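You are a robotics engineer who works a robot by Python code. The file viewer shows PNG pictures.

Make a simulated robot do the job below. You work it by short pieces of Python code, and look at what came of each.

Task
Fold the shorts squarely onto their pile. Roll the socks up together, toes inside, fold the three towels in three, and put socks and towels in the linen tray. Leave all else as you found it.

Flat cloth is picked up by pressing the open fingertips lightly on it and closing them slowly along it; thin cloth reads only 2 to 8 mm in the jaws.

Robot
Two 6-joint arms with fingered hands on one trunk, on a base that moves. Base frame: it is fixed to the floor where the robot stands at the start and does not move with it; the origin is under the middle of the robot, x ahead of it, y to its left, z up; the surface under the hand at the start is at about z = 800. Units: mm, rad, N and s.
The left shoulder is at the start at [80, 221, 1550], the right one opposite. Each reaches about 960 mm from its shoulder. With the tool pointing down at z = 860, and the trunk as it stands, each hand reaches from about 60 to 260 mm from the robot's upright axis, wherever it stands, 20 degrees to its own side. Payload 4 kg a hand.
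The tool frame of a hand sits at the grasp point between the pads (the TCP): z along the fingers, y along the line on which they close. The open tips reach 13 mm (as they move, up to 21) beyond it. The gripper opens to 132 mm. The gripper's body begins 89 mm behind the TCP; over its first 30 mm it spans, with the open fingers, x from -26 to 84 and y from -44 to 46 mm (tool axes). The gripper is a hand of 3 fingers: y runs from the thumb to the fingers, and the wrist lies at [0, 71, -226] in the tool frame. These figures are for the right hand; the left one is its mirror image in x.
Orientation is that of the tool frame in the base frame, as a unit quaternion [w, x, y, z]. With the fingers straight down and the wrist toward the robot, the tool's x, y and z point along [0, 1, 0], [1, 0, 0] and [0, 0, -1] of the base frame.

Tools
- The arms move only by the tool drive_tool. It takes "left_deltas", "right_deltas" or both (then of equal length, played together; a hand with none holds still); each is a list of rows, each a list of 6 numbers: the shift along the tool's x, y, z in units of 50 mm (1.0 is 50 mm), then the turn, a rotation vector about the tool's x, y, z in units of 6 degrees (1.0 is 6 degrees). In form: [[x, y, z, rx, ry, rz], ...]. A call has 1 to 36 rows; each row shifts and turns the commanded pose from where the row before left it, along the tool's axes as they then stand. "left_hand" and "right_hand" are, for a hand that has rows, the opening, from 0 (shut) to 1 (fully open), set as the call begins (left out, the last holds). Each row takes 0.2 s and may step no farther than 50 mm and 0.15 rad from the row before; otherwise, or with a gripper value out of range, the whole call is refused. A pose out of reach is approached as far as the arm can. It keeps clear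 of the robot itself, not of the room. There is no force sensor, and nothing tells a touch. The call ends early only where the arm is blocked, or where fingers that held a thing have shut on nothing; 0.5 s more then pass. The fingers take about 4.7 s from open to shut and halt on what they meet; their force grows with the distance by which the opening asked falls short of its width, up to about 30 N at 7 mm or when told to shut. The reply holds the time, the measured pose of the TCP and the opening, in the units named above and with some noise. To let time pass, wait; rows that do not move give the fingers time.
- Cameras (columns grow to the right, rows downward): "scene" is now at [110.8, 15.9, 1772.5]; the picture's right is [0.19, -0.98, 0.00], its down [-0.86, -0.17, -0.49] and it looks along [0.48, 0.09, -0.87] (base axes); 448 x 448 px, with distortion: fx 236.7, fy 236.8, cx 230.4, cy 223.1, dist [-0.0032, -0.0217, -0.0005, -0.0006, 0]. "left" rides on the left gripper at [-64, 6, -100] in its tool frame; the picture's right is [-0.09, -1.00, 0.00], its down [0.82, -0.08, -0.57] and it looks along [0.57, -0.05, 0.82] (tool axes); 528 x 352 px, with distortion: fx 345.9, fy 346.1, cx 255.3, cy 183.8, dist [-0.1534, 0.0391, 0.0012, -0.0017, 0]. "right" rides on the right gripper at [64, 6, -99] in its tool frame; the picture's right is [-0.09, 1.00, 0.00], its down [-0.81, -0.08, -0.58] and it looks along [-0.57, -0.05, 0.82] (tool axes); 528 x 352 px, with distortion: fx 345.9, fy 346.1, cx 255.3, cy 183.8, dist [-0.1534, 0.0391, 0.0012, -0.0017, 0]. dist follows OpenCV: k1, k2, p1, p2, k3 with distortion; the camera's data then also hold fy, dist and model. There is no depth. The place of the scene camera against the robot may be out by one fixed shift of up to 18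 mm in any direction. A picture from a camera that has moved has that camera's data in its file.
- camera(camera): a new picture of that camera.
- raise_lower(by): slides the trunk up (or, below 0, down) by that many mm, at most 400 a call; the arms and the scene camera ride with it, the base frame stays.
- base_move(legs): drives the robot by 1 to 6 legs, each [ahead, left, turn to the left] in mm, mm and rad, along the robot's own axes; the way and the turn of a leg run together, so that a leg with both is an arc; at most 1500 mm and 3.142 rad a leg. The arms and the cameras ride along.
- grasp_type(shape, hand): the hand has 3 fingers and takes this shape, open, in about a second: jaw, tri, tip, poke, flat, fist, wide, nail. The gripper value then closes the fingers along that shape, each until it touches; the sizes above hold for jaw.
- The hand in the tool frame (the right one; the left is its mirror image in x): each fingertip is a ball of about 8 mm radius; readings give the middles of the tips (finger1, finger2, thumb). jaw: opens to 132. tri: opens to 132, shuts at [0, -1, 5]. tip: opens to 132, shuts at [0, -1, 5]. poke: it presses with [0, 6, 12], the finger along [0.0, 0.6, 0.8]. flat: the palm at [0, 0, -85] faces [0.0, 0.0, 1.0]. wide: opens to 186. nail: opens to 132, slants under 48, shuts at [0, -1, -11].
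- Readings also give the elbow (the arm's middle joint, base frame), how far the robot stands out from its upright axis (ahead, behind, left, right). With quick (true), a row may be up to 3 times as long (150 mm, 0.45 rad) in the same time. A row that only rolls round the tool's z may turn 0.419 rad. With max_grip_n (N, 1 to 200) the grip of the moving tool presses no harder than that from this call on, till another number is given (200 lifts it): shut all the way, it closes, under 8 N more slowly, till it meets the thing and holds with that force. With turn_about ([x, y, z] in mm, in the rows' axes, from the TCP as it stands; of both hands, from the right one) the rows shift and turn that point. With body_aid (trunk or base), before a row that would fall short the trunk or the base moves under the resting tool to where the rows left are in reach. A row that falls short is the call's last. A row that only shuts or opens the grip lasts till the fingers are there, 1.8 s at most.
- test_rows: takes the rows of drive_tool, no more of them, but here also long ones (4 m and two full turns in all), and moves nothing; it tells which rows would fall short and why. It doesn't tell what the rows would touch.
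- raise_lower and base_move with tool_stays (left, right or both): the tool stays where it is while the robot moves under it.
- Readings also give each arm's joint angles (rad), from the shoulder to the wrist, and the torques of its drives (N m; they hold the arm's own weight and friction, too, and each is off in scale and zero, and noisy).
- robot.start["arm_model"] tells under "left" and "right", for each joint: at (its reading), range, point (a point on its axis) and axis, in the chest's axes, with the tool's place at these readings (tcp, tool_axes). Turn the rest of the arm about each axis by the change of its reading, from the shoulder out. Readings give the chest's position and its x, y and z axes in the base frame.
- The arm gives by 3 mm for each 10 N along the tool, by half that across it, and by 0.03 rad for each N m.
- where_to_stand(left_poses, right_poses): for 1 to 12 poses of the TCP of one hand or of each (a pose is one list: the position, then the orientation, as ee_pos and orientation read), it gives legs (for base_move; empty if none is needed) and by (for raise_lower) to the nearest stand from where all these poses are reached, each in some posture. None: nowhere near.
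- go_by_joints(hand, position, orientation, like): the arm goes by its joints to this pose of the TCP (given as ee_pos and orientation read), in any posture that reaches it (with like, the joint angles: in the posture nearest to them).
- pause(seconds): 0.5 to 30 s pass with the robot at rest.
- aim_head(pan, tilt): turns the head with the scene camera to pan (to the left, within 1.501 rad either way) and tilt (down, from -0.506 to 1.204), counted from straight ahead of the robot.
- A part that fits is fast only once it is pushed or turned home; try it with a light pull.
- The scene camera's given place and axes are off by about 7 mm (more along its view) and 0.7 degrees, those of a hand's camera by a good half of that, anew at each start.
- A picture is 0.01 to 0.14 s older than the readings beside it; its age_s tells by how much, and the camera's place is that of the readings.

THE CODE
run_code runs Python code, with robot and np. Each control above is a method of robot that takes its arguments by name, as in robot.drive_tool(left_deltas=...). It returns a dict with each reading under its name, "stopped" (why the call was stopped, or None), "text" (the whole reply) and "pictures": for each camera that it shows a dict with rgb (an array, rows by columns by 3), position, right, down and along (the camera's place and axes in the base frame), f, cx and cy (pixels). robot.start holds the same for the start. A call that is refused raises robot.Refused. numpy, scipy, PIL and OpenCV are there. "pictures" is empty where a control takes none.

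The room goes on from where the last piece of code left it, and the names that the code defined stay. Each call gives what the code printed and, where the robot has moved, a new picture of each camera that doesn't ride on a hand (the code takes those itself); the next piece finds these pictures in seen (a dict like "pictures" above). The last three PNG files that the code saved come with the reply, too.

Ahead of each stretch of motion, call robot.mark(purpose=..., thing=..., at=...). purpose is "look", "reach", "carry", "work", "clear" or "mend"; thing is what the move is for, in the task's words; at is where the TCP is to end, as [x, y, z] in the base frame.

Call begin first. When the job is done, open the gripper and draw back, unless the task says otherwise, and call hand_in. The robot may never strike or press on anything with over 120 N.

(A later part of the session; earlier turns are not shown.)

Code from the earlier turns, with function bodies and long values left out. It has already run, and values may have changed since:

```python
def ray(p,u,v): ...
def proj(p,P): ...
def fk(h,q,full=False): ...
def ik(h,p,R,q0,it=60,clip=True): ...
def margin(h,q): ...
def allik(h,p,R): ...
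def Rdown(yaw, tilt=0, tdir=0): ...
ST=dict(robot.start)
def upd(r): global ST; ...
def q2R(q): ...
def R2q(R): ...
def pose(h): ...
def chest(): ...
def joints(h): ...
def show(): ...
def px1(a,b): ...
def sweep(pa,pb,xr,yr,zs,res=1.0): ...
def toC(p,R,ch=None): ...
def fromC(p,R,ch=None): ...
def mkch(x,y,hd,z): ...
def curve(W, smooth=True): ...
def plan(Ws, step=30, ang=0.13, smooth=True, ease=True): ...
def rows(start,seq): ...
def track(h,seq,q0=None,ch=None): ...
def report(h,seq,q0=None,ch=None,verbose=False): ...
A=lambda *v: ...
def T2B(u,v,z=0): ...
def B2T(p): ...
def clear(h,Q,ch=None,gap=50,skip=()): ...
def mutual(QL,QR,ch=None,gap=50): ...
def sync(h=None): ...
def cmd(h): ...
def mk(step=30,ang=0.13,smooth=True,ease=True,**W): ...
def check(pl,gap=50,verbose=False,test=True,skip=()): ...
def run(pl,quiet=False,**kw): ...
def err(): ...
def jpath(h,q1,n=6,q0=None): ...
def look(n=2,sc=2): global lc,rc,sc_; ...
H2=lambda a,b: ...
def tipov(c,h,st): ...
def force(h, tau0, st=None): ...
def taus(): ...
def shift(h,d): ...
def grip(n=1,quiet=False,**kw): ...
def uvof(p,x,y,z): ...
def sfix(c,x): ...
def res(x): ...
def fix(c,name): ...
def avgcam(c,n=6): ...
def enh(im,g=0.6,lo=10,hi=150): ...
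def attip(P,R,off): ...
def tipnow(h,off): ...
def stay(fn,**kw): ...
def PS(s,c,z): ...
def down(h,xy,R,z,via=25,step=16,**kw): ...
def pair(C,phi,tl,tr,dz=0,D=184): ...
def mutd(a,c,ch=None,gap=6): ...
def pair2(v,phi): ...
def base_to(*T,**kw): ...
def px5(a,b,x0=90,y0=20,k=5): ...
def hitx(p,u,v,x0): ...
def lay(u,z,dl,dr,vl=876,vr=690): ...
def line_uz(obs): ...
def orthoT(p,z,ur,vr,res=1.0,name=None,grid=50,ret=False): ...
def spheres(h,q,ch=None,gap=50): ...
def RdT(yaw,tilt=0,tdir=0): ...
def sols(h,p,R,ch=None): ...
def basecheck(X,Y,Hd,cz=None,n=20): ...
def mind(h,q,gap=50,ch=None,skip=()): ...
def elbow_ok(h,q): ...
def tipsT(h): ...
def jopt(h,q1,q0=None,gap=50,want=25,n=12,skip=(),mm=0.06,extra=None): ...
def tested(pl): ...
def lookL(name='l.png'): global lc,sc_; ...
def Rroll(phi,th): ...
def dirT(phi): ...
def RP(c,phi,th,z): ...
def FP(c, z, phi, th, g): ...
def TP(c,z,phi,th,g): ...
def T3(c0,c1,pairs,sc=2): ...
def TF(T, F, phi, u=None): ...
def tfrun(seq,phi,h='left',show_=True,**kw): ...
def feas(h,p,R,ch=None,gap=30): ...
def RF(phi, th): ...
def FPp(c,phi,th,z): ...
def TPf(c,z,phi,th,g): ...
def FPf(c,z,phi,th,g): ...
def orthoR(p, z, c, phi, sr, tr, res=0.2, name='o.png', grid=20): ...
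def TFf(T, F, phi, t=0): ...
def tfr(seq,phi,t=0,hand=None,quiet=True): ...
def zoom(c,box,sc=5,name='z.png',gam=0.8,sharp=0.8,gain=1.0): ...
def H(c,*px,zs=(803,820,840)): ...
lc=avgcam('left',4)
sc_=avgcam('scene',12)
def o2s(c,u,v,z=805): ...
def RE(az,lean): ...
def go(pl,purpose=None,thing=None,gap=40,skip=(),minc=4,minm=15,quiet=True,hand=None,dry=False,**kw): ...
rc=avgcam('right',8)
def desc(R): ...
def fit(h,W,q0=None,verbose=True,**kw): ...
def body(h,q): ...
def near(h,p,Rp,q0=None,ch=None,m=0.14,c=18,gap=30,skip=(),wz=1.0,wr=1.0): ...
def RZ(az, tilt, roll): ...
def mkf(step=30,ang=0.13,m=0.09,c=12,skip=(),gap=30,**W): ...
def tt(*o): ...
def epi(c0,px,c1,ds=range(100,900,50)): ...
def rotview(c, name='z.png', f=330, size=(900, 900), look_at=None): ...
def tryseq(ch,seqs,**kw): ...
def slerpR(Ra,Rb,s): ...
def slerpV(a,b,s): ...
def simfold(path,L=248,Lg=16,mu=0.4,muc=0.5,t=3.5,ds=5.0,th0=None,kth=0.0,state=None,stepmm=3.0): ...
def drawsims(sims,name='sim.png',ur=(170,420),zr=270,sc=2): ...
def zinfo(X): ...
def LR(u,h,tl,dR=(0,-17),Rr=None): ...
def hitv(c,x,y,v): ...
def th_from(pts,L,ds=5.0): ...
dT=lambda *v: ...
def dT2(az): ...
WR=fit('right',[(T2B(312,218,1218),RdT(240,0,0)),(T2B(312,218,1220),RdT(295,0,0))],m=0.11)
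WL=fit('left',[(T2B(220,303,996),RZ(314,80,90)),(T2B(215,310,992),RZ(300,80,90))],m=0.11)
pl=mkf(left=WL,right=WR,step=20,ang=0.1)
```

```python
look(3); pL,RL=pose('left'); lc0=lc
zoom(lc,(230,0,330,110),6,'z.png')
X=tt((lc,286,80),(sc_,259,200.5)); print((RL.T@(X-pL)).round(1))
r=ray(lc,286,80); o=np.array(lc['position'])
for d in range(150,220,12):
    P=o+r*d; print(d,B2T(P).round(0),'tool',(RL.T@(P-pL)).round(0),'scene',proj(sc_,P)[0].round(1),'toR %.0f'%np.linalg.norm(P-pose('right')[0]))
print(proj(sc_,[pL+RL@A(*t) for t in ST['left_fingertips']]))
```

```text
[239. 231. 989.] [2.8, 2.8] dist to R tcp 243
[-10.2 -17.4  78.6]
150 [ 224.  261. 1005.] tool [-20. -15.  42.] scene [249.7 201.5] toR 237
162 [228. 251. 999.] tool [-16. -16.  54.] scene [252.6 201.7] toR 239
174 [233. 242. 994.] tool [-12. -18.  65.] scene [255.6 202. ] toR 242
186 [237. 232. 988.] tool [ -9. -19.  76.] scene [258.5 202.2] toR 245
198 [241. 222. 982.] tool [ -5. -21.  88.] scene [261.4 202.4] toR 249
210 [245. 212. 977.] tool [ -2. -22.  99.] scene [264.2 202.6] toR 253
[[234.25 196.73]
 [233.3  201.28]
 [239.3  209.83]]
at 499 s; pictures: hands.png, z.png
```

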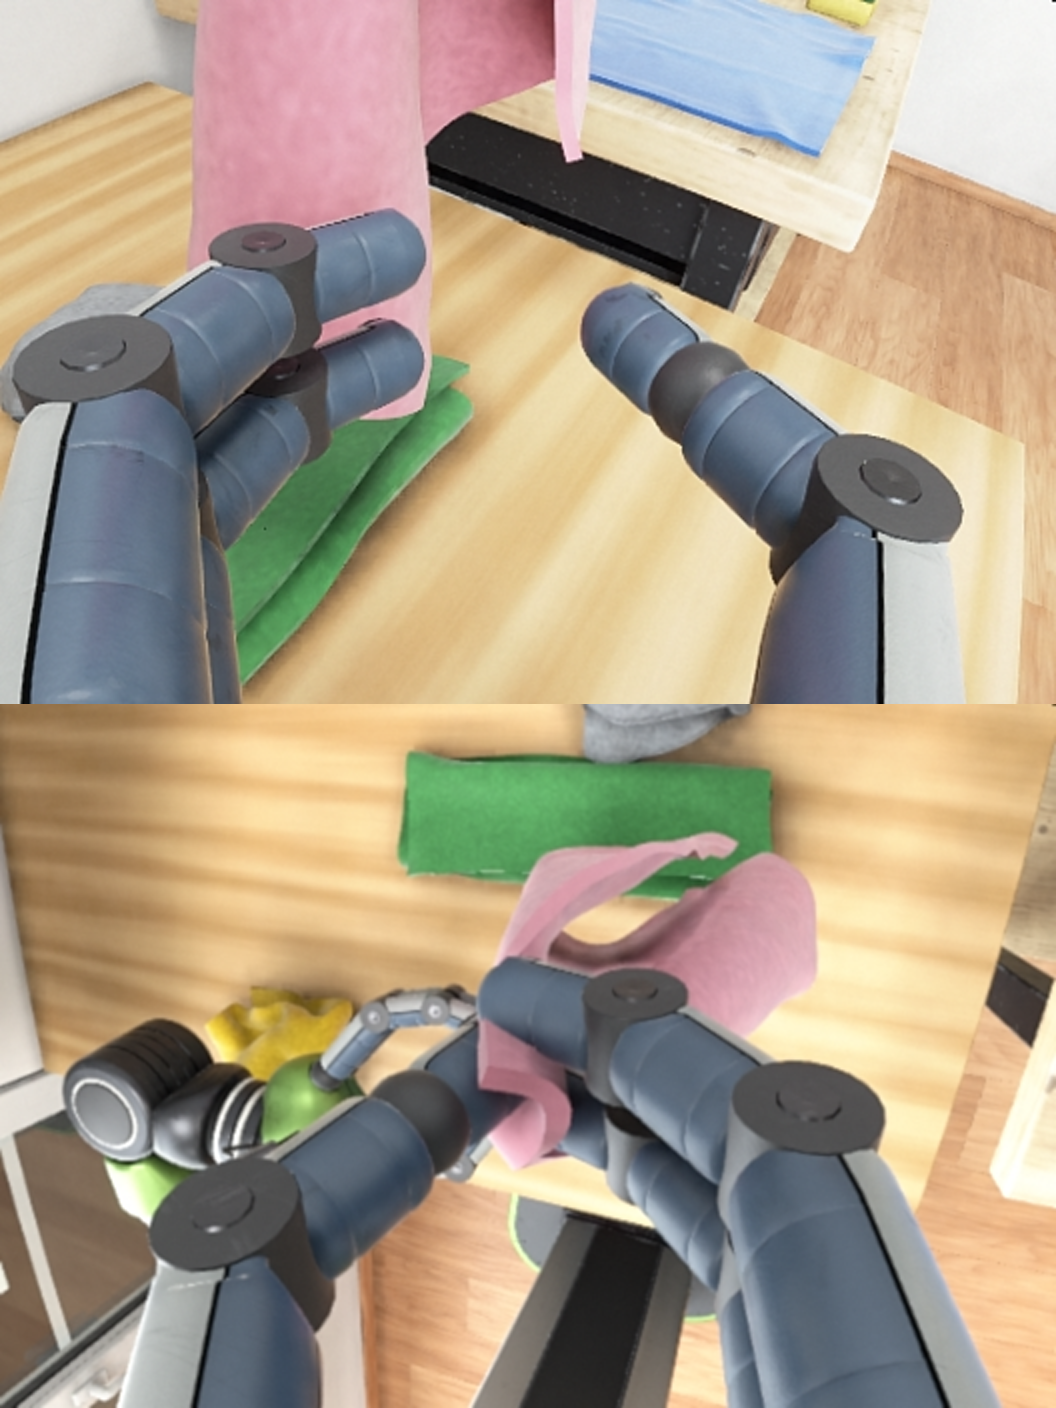

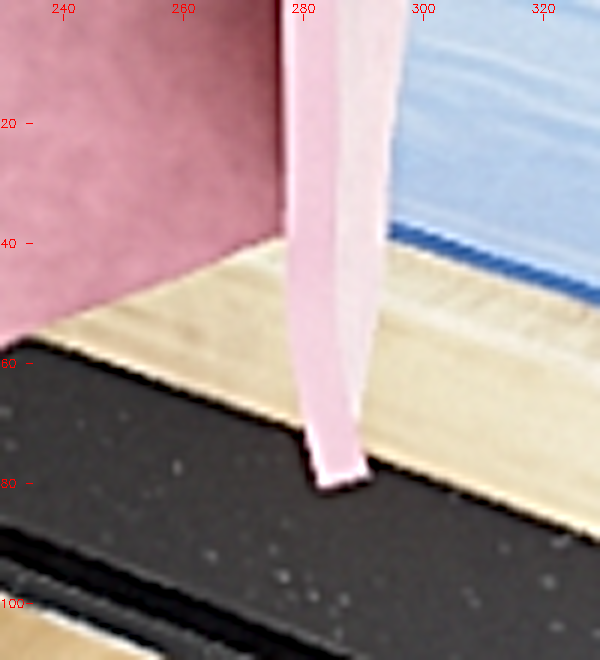

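```python
pl=mk(left=[(pL+RL@A(-17,-19,42),RL),(pL+RL@A(-20,-19,83),RL)],step=22)
go(pl,'reach','towels',gap=28,left_hand=0.19)
look(3); zoom(lc,(170,60,370,240),5,'z.png'); zoom(sc_,(230,170,300,225),12,'z2.png')
```

```text
left n6 err 0.000 margin 0.15 clear 32@0
  mutual (161, 'hand7', 'tip', 5)
at 505 s; pictures: scene, hands.png, z.png, z2.png
```

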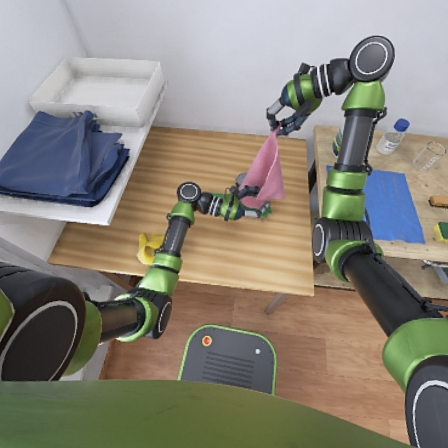

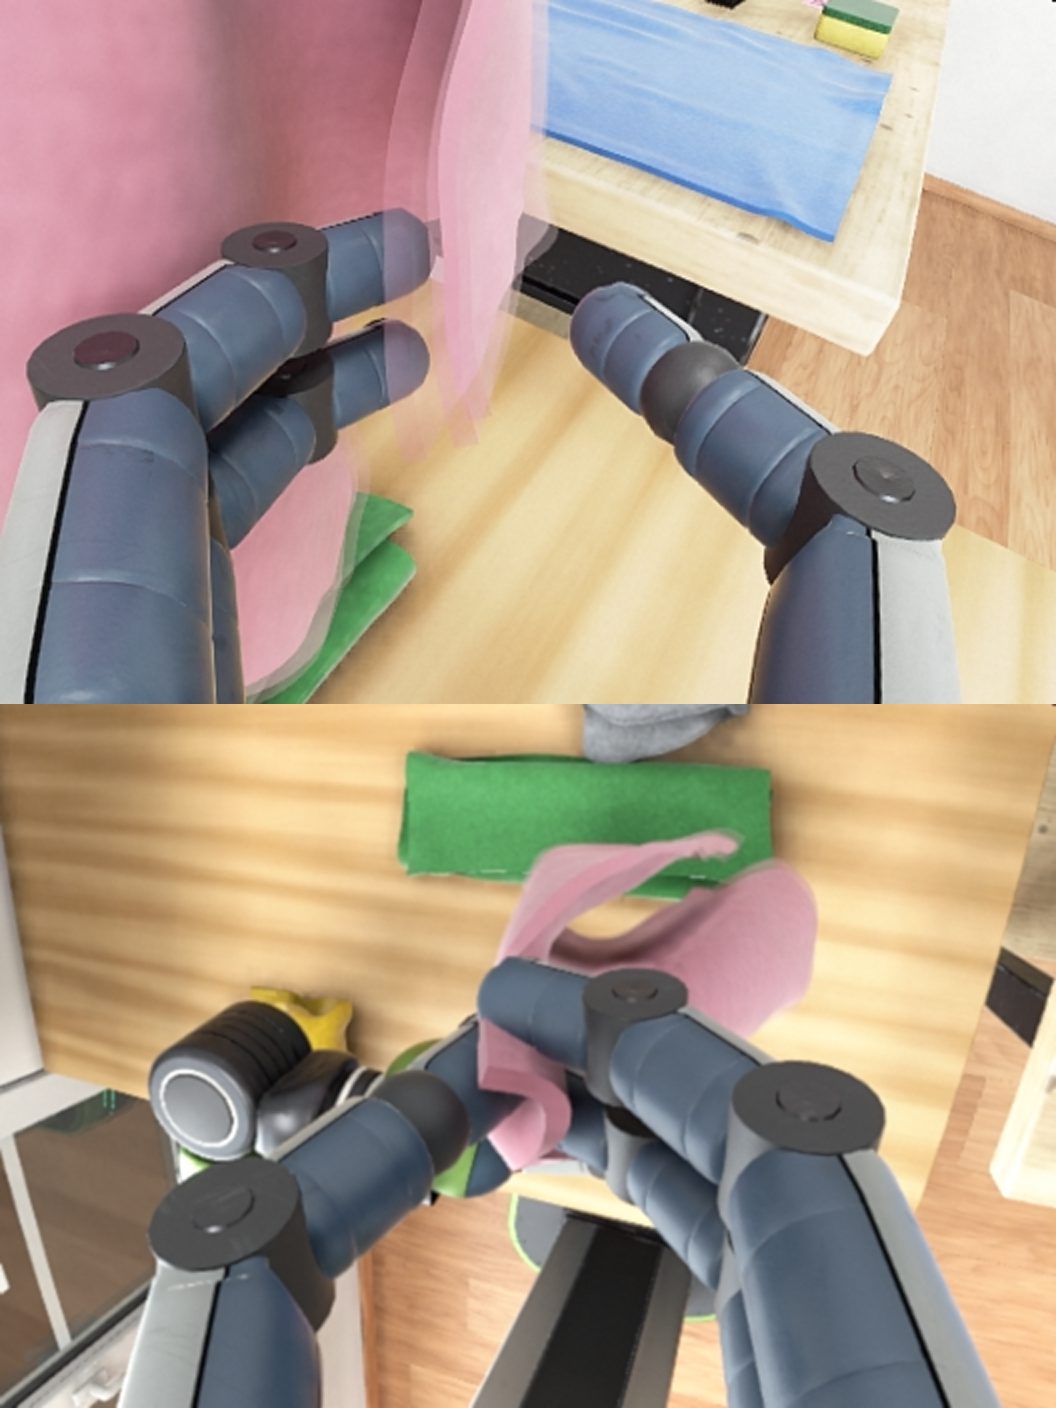

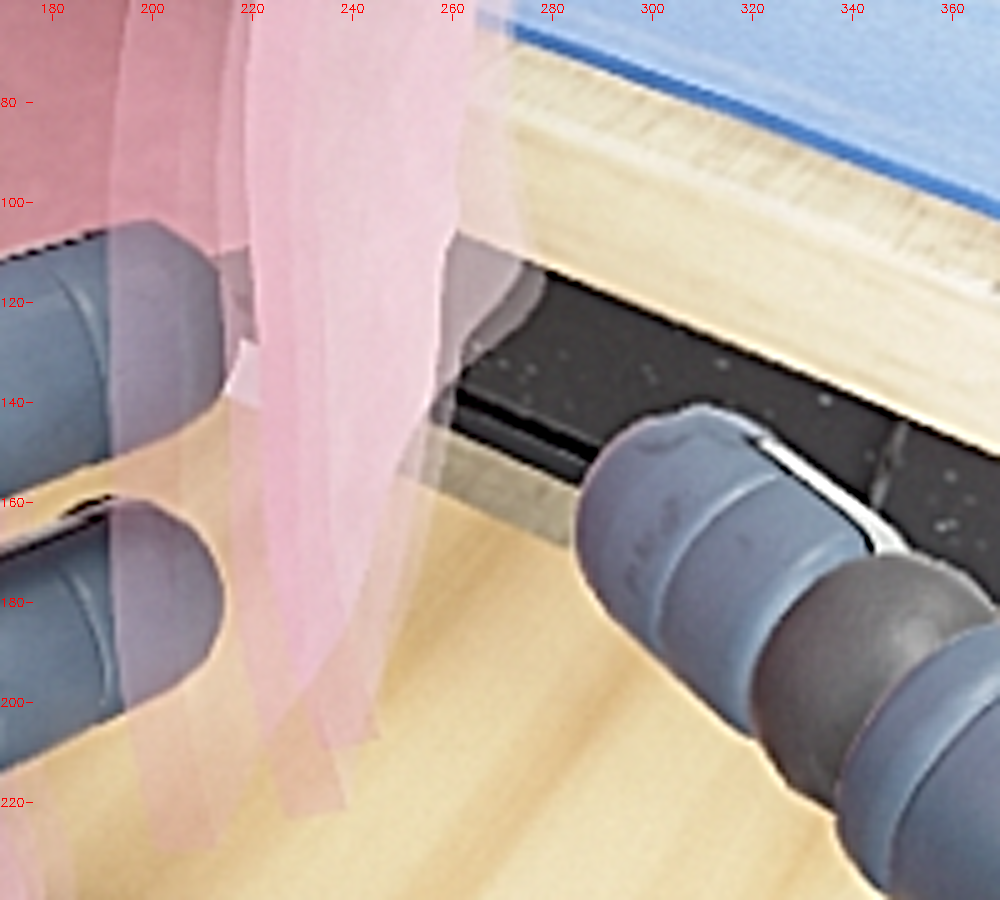

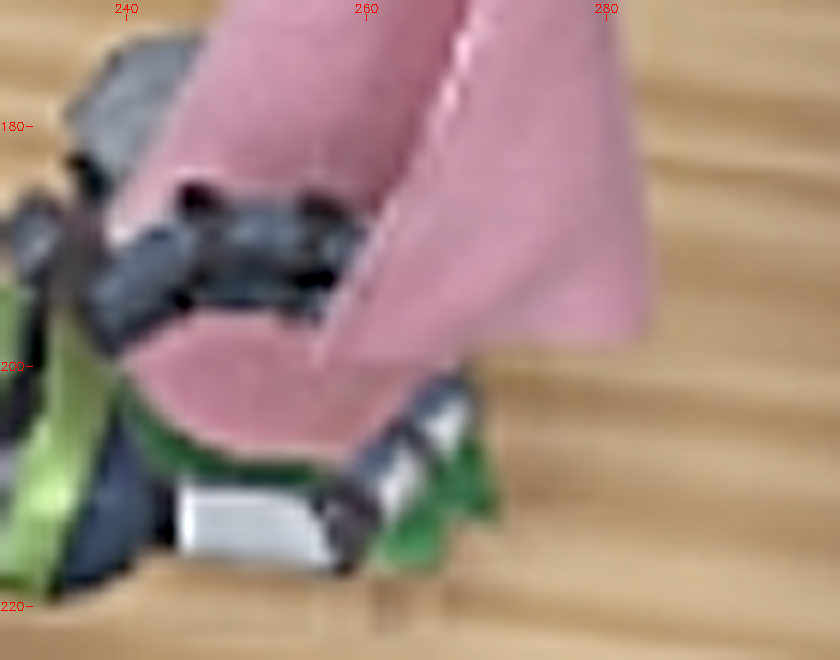

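```python
grip(1,left=0.0); look(2); zoom(lc,(170,60,370,260),5,'z.png')
print(np.linalg.norm(pose('left')[0]-pose('right')[0]))
```

```text
t 506.5 stopped None base [105.6, -132.0, 0.003] chest [107.3, -129.2, 1414.8]
left [670.8, -143.0, 997.7] gap 0.0 q [-0.03  0.1   1.56  1.44 -1.67  0.18] tau [-0.32 10.83  7.88  0.9   0.09 -0.12]
right [740.2, -141.7, 1221.4] gap 0.0 q [-0.11  0.75  1.71  1.13 -1.9   2.13] tau [ 0.89 21.52  7.09  0.52  0.61  0.34]
   left meas-cmd [ 0.04 -2.06 -0.1 ] rot [-0.   -0.01  0.  ] tips [[-12.0, 3.3, 5.4], [12.3, 2.0, 4.8], [0.0, -6.3, 2.7]]
   right meas-cmd [-1.67  1.28  1.4 ] rot [-0.11  0.03 -0.17] tips [[12.8, 0.8, 4.2], [-11.9, 5.0, 6.5], [0.3, -5.1, 4.1]]
234.22156177431665
at 510 s; pictures: scene, hands.png, z.png
```

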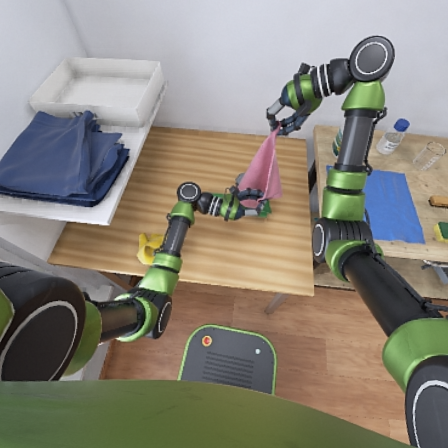

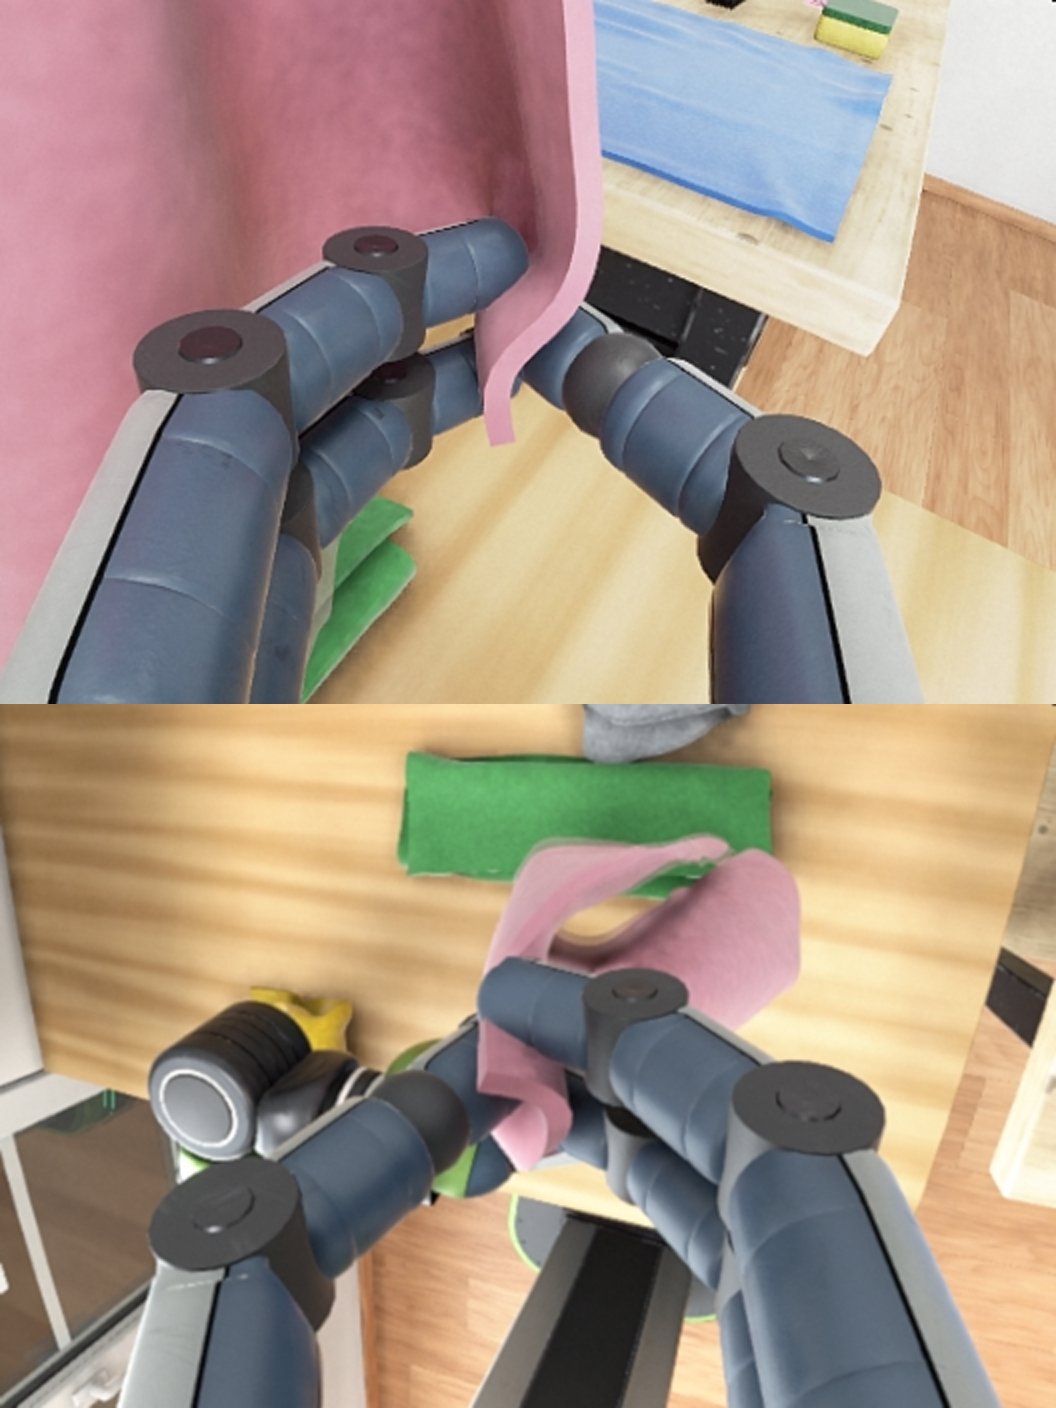

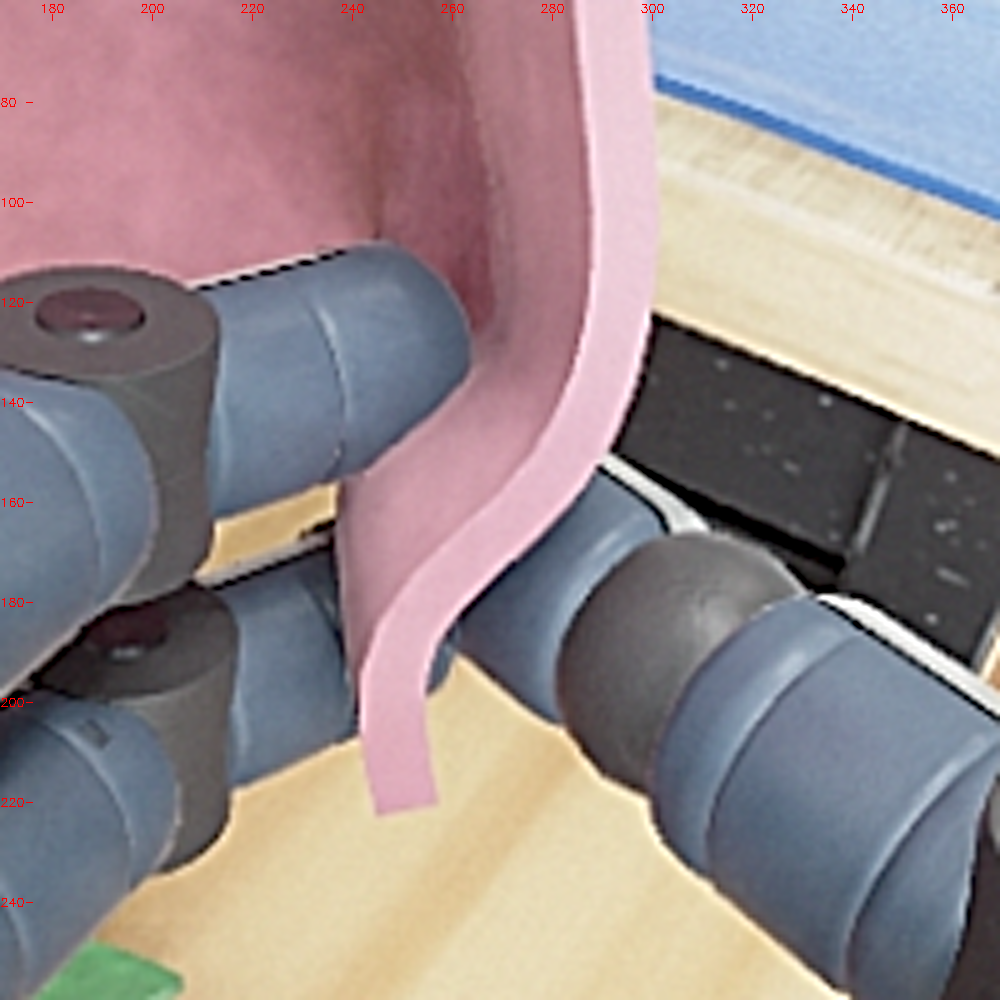

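```python
def spread(uh,vR,D,zR,zL,RRe,RLe,zs=(1215,1205,1170),l0=226,run_=True):
    pR0,RR0=cmd('right'); pL0,RL0=cmd('left'); a=B2T(pR0); WR=[];WL=[]
    e=A(0,D,zL-zR)
    for s,z,l in [(0.25,zs[0],l0),(0.5,zs[1],l0),(0.75,zs[2],(l0+D)/2),(1.0,zR,np.linalg.norm(e))]:
        d=slerpV(B2T(pL0)-a,e,s); pr=A(a[0]+(uh-a[0])*s,a[1]+(vR-a[1])*s,z)
        WR.append((T2B(*pr),slerpR(RR0,RRe,s))); WL.append((T2B(*(pr+d*l)),slerpR(RL0,RLe,s)))
    WL=fit('left',WL); WR=fit('right',WR,m=0.1)
    pl=mkf(left=WL,right=WR,step=24,ang=0.115)
    print([round(np.linalg.norm(a[0]-b[0])) for a,b in zip(pl['left'],pl['right'])])
    return pl
pl=spread(215,192,240,1115,1112,RdT(227,0,0),RZ(0,85,0))
go(pl,dry=True,gap=6)
```

```text
left [ 225.  302. 1018.] dev 0 e 0.0 z az 315 tilt 72 | y az 37 el 21 [ 0.08 -0.04  1.94  1.1  -1.7   0.21]
  left [ 216.  366. 1054.] dev 0 e 0.0 z az 331 tilt 70 | y az 42 el 43 [ 0.11 -0.14  2.24  0.75 -1.7   0.18]
  left [ 213.  414. 1084.] dev 0 e 0.0 z az 347 tilt 75 | y az 43 el 65 [ 0.03 -0.23  2.41  0.34 -1.59  0.12]
  left [ 215.  432. 1112.] dev 4 e 0.0 z az 2 tilt 89 | y az 334 el 89 [-0.22 -0.32  2.43 -0.25 -1.29  0.28]
  right [ 288.  211. 1215.] dev 0 e 0.0 z az 52 tilt 18 | y az 266 el -15 [-0.14  0.7   1.83  0.98 -1.89  2.33]
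  right [ 263.  205. 1205.] dev 0 e 0.0 z az 46 tilt 12 | y az 252 el -11 [-0.18  0.65  1.94  0.8  -1.91  2.52]
  right [ 239.  198. 1170.] dev 0 e 0.0 z az 40 tilt 6 | y az 239 el -6 [-0.23  0.57  2.01  0.6  -1.91  2.66]
  right [ 215.  192. 1115.] dev 0 e 0.0 z az 131 tilt 0 | y az 227 el -0 [-0.27  0.44  2.04  0.39 -1.86  2.77]
[232, 229, 227, 226, 226, 225, 225, 226, 227, 230, 232, 233, 234, 235, 237, 239, 240]
left n17 err 0.000 margin 0.12 clear 26@6; right n17 err 0.000 margin 0.09 clear 218@10
  mutual (160, 'hand7', 'hand6', 16)
at 510 s; pictures: scene
```

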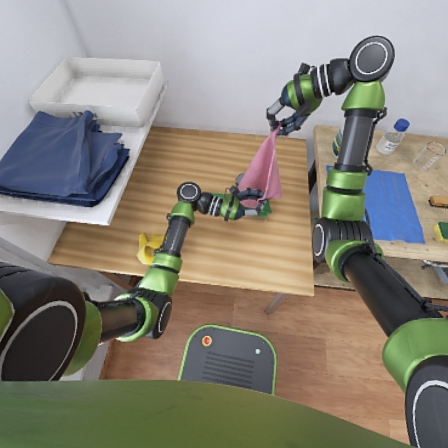

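```python
go(pl,'work','towels',gap=6)
```

```text
left n17 err 0.000 margin 0.12 clear 26@6; right n17 err 0.000 margin 0.09 clear 218@10
  mutual (160, 'hand7', 'hand6', 16)
at 514 s; pictures: scene
```

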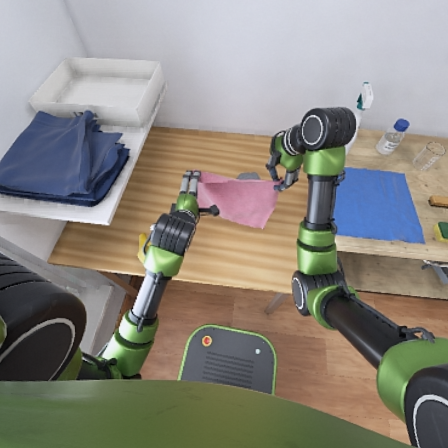

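```python
look(3); zoom(sc_,(170,140,310,250),7,'z2.png')
```

```text
at 516 s; pictures: hands.png, z2.png
```

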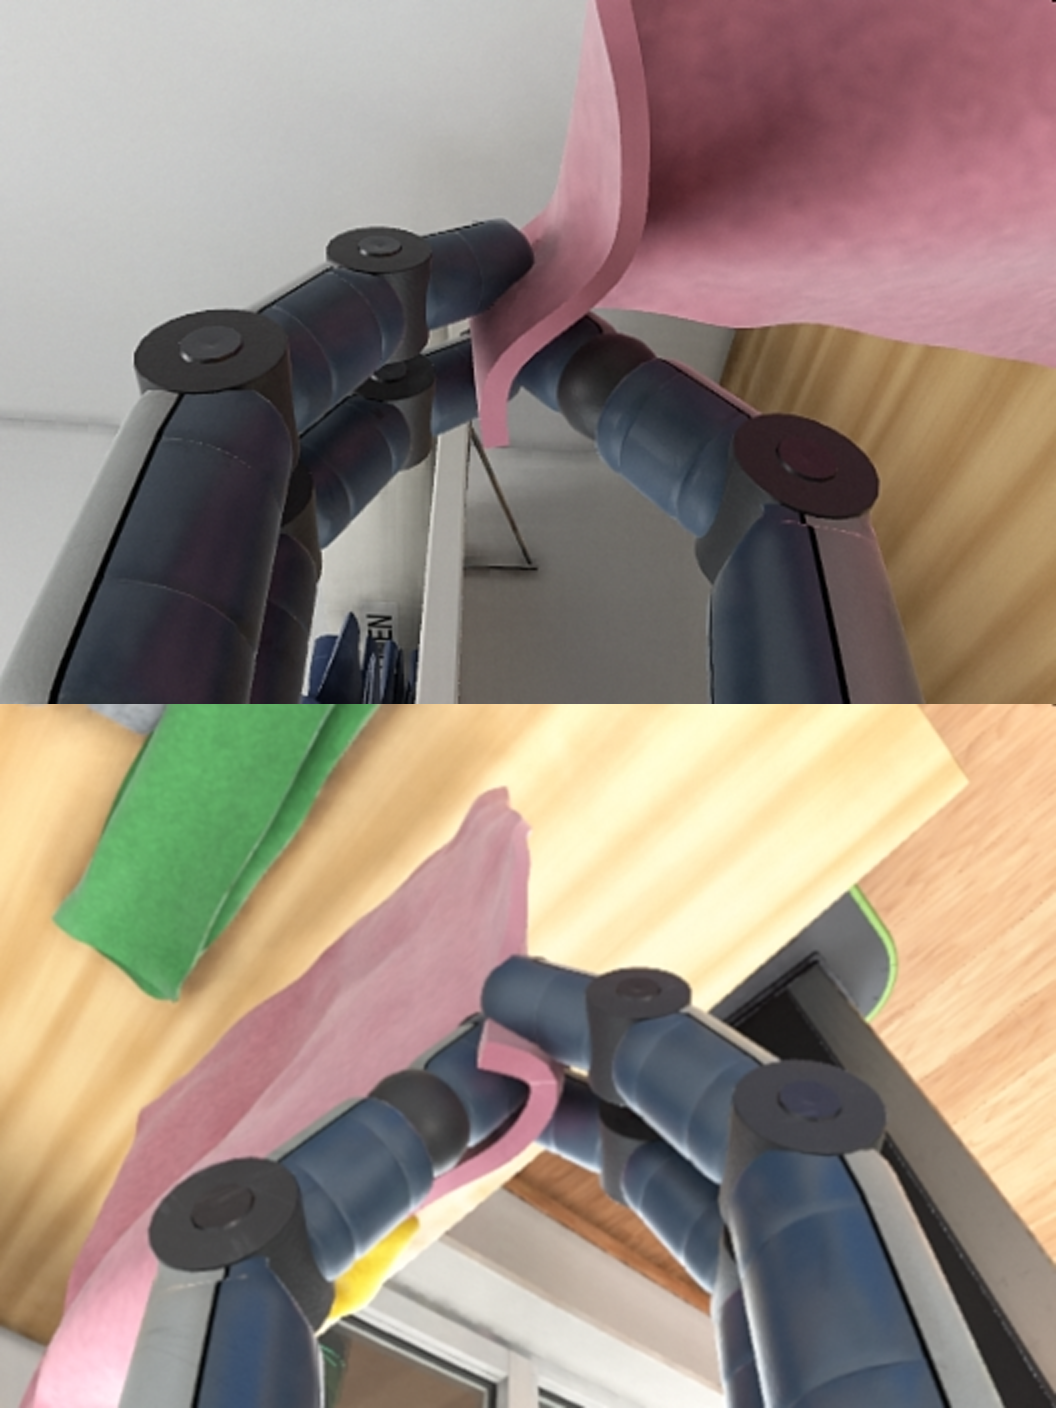

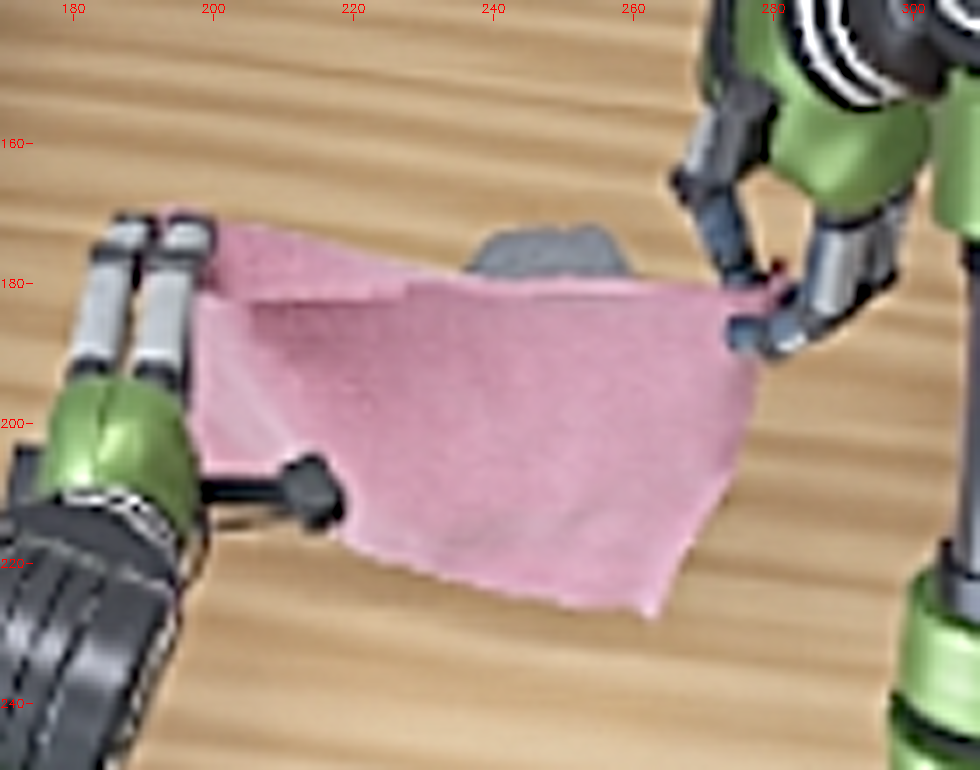

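```python
tt((rc,252,42),(sc_,263,228)); tt((rc,264,62),(sc_,263,228)); tt((rc,264,62),(sc_,268,218))
epi(rc,(70,203),sc_,range(390,500,15))
H(sc_,(263,228),(240,224),(220,218),zs=(835,850,865))
zoom(rc,(0,20,320,352),3,'z.png')
```

```text
[211. 200. 860.] [0.1, 0.1] dist to R tcp 257
[195. 202. 890.] [0.4, 0.4] dist to R tcp 228
[206. 192. 944.] [0.4, 0.4] dist to R tcp 173
390 [262. 425. 944.] [203. 197.] 294
405 [262. 436. 934.] [201. 199.] 308
420 [262. 447. 923.] [198. 200.] 323
435 [262. 458. 913.] [195. 201.] 338
450 [263. 469. 903.] [193. 203.] 352
465 [263. 480. 892.] [190. 204.] 367
480 [263. 490. 882.] [188. 205.] 382
495 [263. 501. 871.] [186. 206.] 397
(263, 228) [[225.0, 197.0, 835.0], [217.0, 199.0, 850.0], [209.0, 200.0, 865.0]]
(240, 224) [[231.0, 287.0, 835.0], [223.0, 286.0, 850.0], [215.0, 286.0, 865.0]]
(220, 218) [[248.0, 367.0, 835.0], [240.0, 365.0, 850.0], [231.0, 364.0, 865.0]]
at 516 s; pictures: z.png
```

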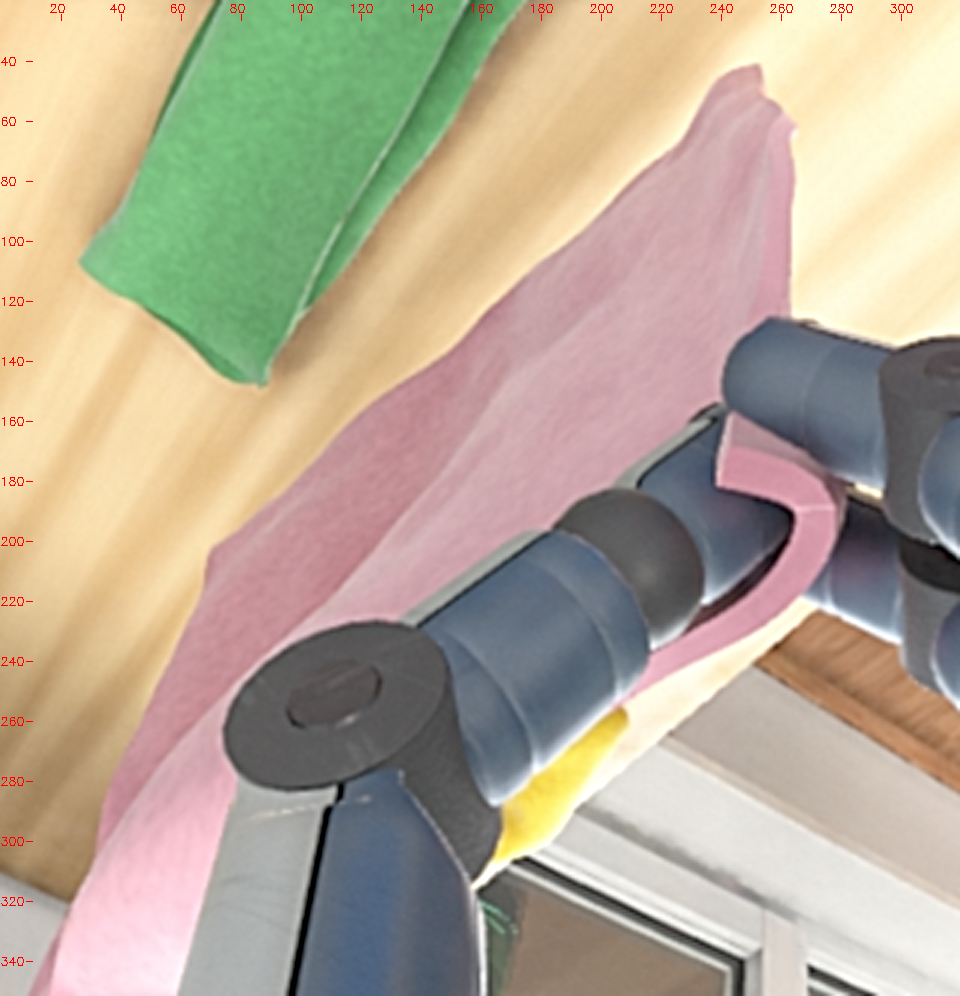

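```python
Rv=RdT(227,0,0)
def PR(u,h,v=190,R=None): return (T2B(u,v,801+h),Rv if R is None else R)
def PL(u,h,v,tl): return (T2B(u,v,801+h),RZ(0,tl,0))
WR=[PR(240,290),PR(240,262),PR(203,232),PR(160,198),PR(115,165)]
WL=[PL(208,266,433,78),PL(207,236,434,72),PL(174,207,435,70),PL(136,175,436,67),PL(97,145,437,62)]
WL=fit('left',WL); WR=fit('right',WR,m=0.09,verbose=False)
pl=mkf(left=WL,right=WR,step=16,ang=0.1)
print([round(np.linalg.norm(a[0]-b[0])) for a,b in zip(pl['left'],pl['right'])])
go(pl,'work','towels',gap=6)
look(2); zoom(sc_,(170,170,320,290),7,'z2.png')
```

```text
left [ 208.  433. 1067.] dev 0 e 0.0 z az 0 tilt 78 | y az 360 el 78 [-0.18 -0.3   2.39 -0.15 -1.44  0.21]
  left [ 207.  434. 1037.] dev 0 e 0.0 z az 0 tilt 72 | y az 360 el 72 [-0.16 -0.28  2.35 -0.12 -1.52  0.19]
  left [ 174.  435. 1008.] dev 0 e 0.0 z az 360 tilt 70 | y az 360 el 70 [-0.18 -0.38  2.36 -0.12 -1.46  0.23]
  left [136. 436. 976.] dev 0 e 0.0 z az 360 tilt 67 | y az 360 el 67 [-0.22 -0.49  2.36 -0.13 -1.41  0.27]
  left [ 97. 437. 946.] dev 0 e 0.0 z az 360 tilt 62 | y az 360 el 62 [-0.25 -0.57  2.36 -0.12 -1.42  0.31]
[241, 243, 246, 247, 247, 248, 248, 248, 248, 248, 248, 248, 248, 248, 248, 248]
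left n16 err 0.000 margin 0.15 clear 87@15; right n16 err 0.000 margin 0.16 clear 179@15
  mutual (158, 'hand7', 'hand6', 15)
at 519 s; pictures: scene, hands.png, z2.png
```

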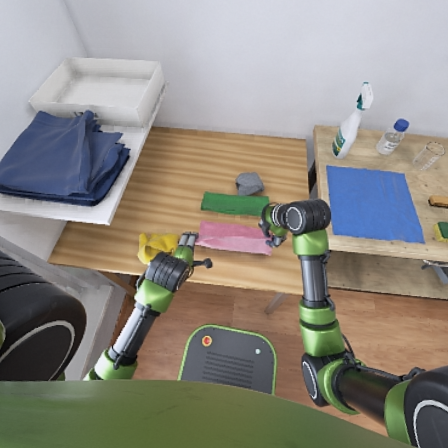

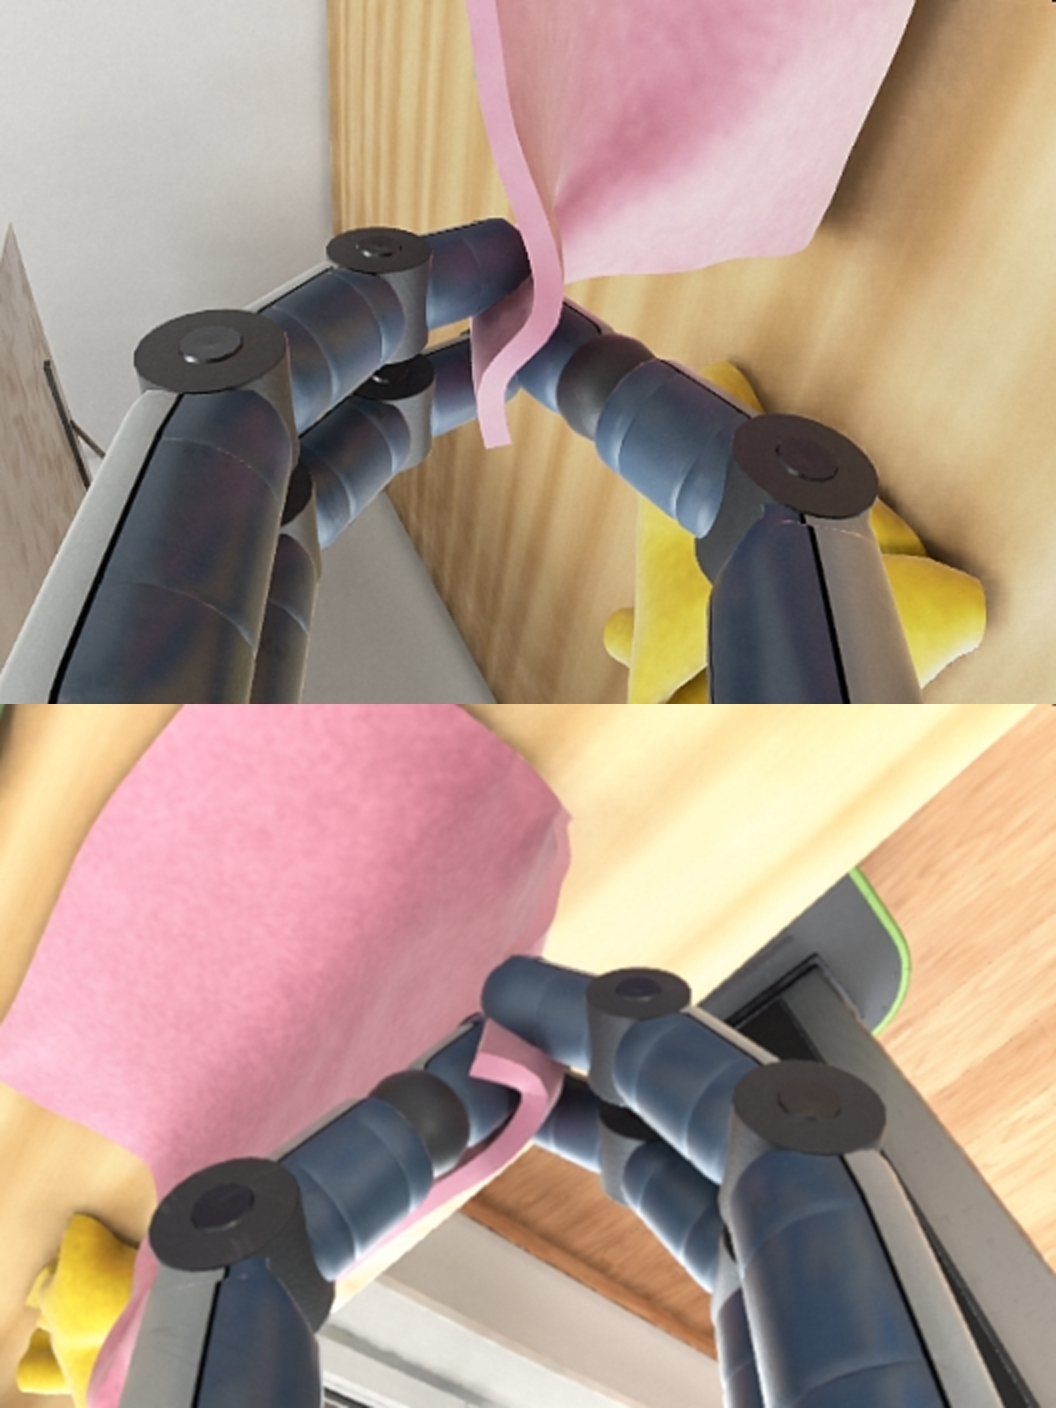

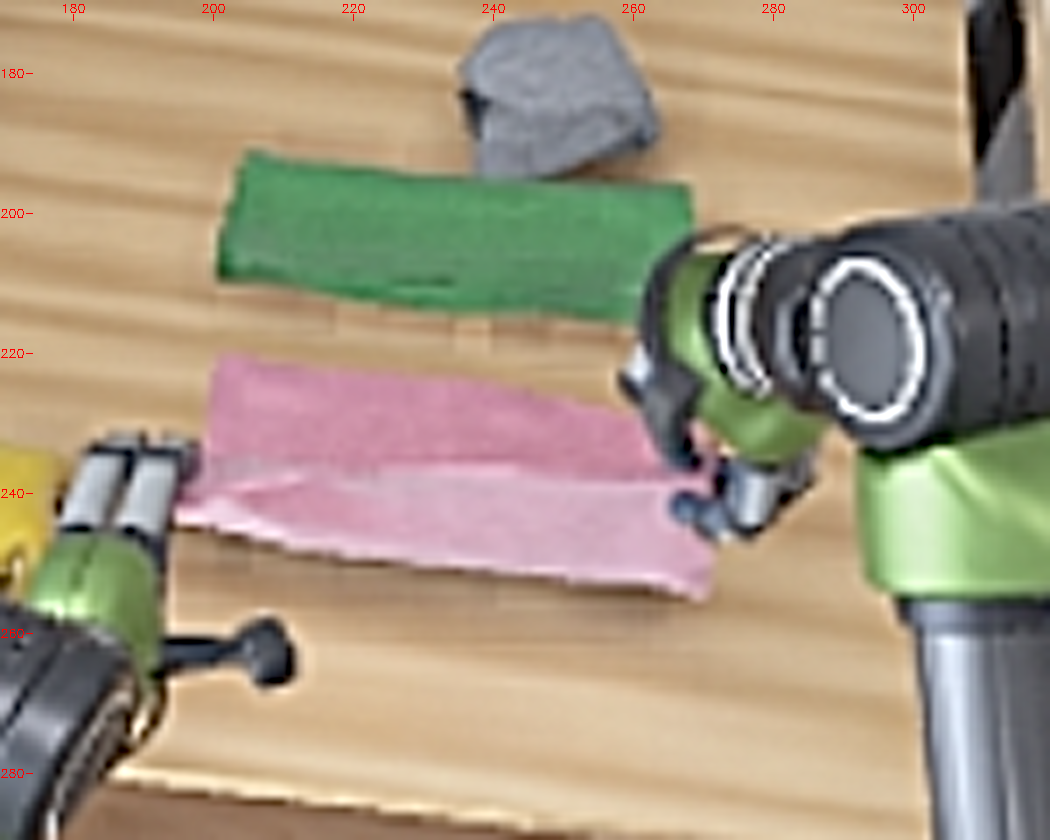

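```python
look(3)
orthoT(rc,803,(60,310),(130,520),0.4,'z.png',grid=20)
orthoT(sc_,803,(60,400),(130,520),0.4,'z2.png',grid=20)
for v in (455,465):
    print(v,'L',[hitv(lc,*p,v)[[0,2]].round(0).tolist() for p in [(285,141),(310,138),(350,134),(385,128),(403,124),(412,108)]])
    print(v,'R',[hitv(rc,*p,v)[[0,2]].round(0).tolist() for p in [(1,190),(40,210),(75,230),(78,255),(66,300),(48,335)]])
for v in (180,190):
    print(v,'Rside',[hitv(rc,*p,v)[[0,2]].round(0).tolist() for p in [(235,2),(262,32),(284,56),(283,85),(275,115)]])
```

```text
455 L [[143.0, 900.0], [142.0, 884.0], [139.0, 857.0], [140.0, 826.0], [141.0, 807.0], [161.0, 774.0]]
455 R [[228.0, 799.0], [185.0, 796.0], [143.0, 796.0], [127.0, 823.0], [118.0, 875.0], [119.0, 913.0]]
465 L [[159.0, 889.0], [158.0, 871.0], [155.0, 840.0], [155.0, 806.0], [157.0, 785.0], [179.0, 748.0]]
465 R [[230.0, 791.0], [185.0, 787.0], [142.0, 787.0], [126.0, 815.0], [117.0, 869.0], [118.0, 908.0]]
180 Rside [[149.0, 710.0], [116.0, 744.0], [91.0, 764.0], [103.0, 866.0], [114.0, 928.0]]
190 Rside [[146.0, 616.0], [104.0, 659.0], [73.0, 685.0], [88.0, 814.0], [102.0, 892.0]]
at 519 s; pictures: hands.png, z.png, z2.png
```

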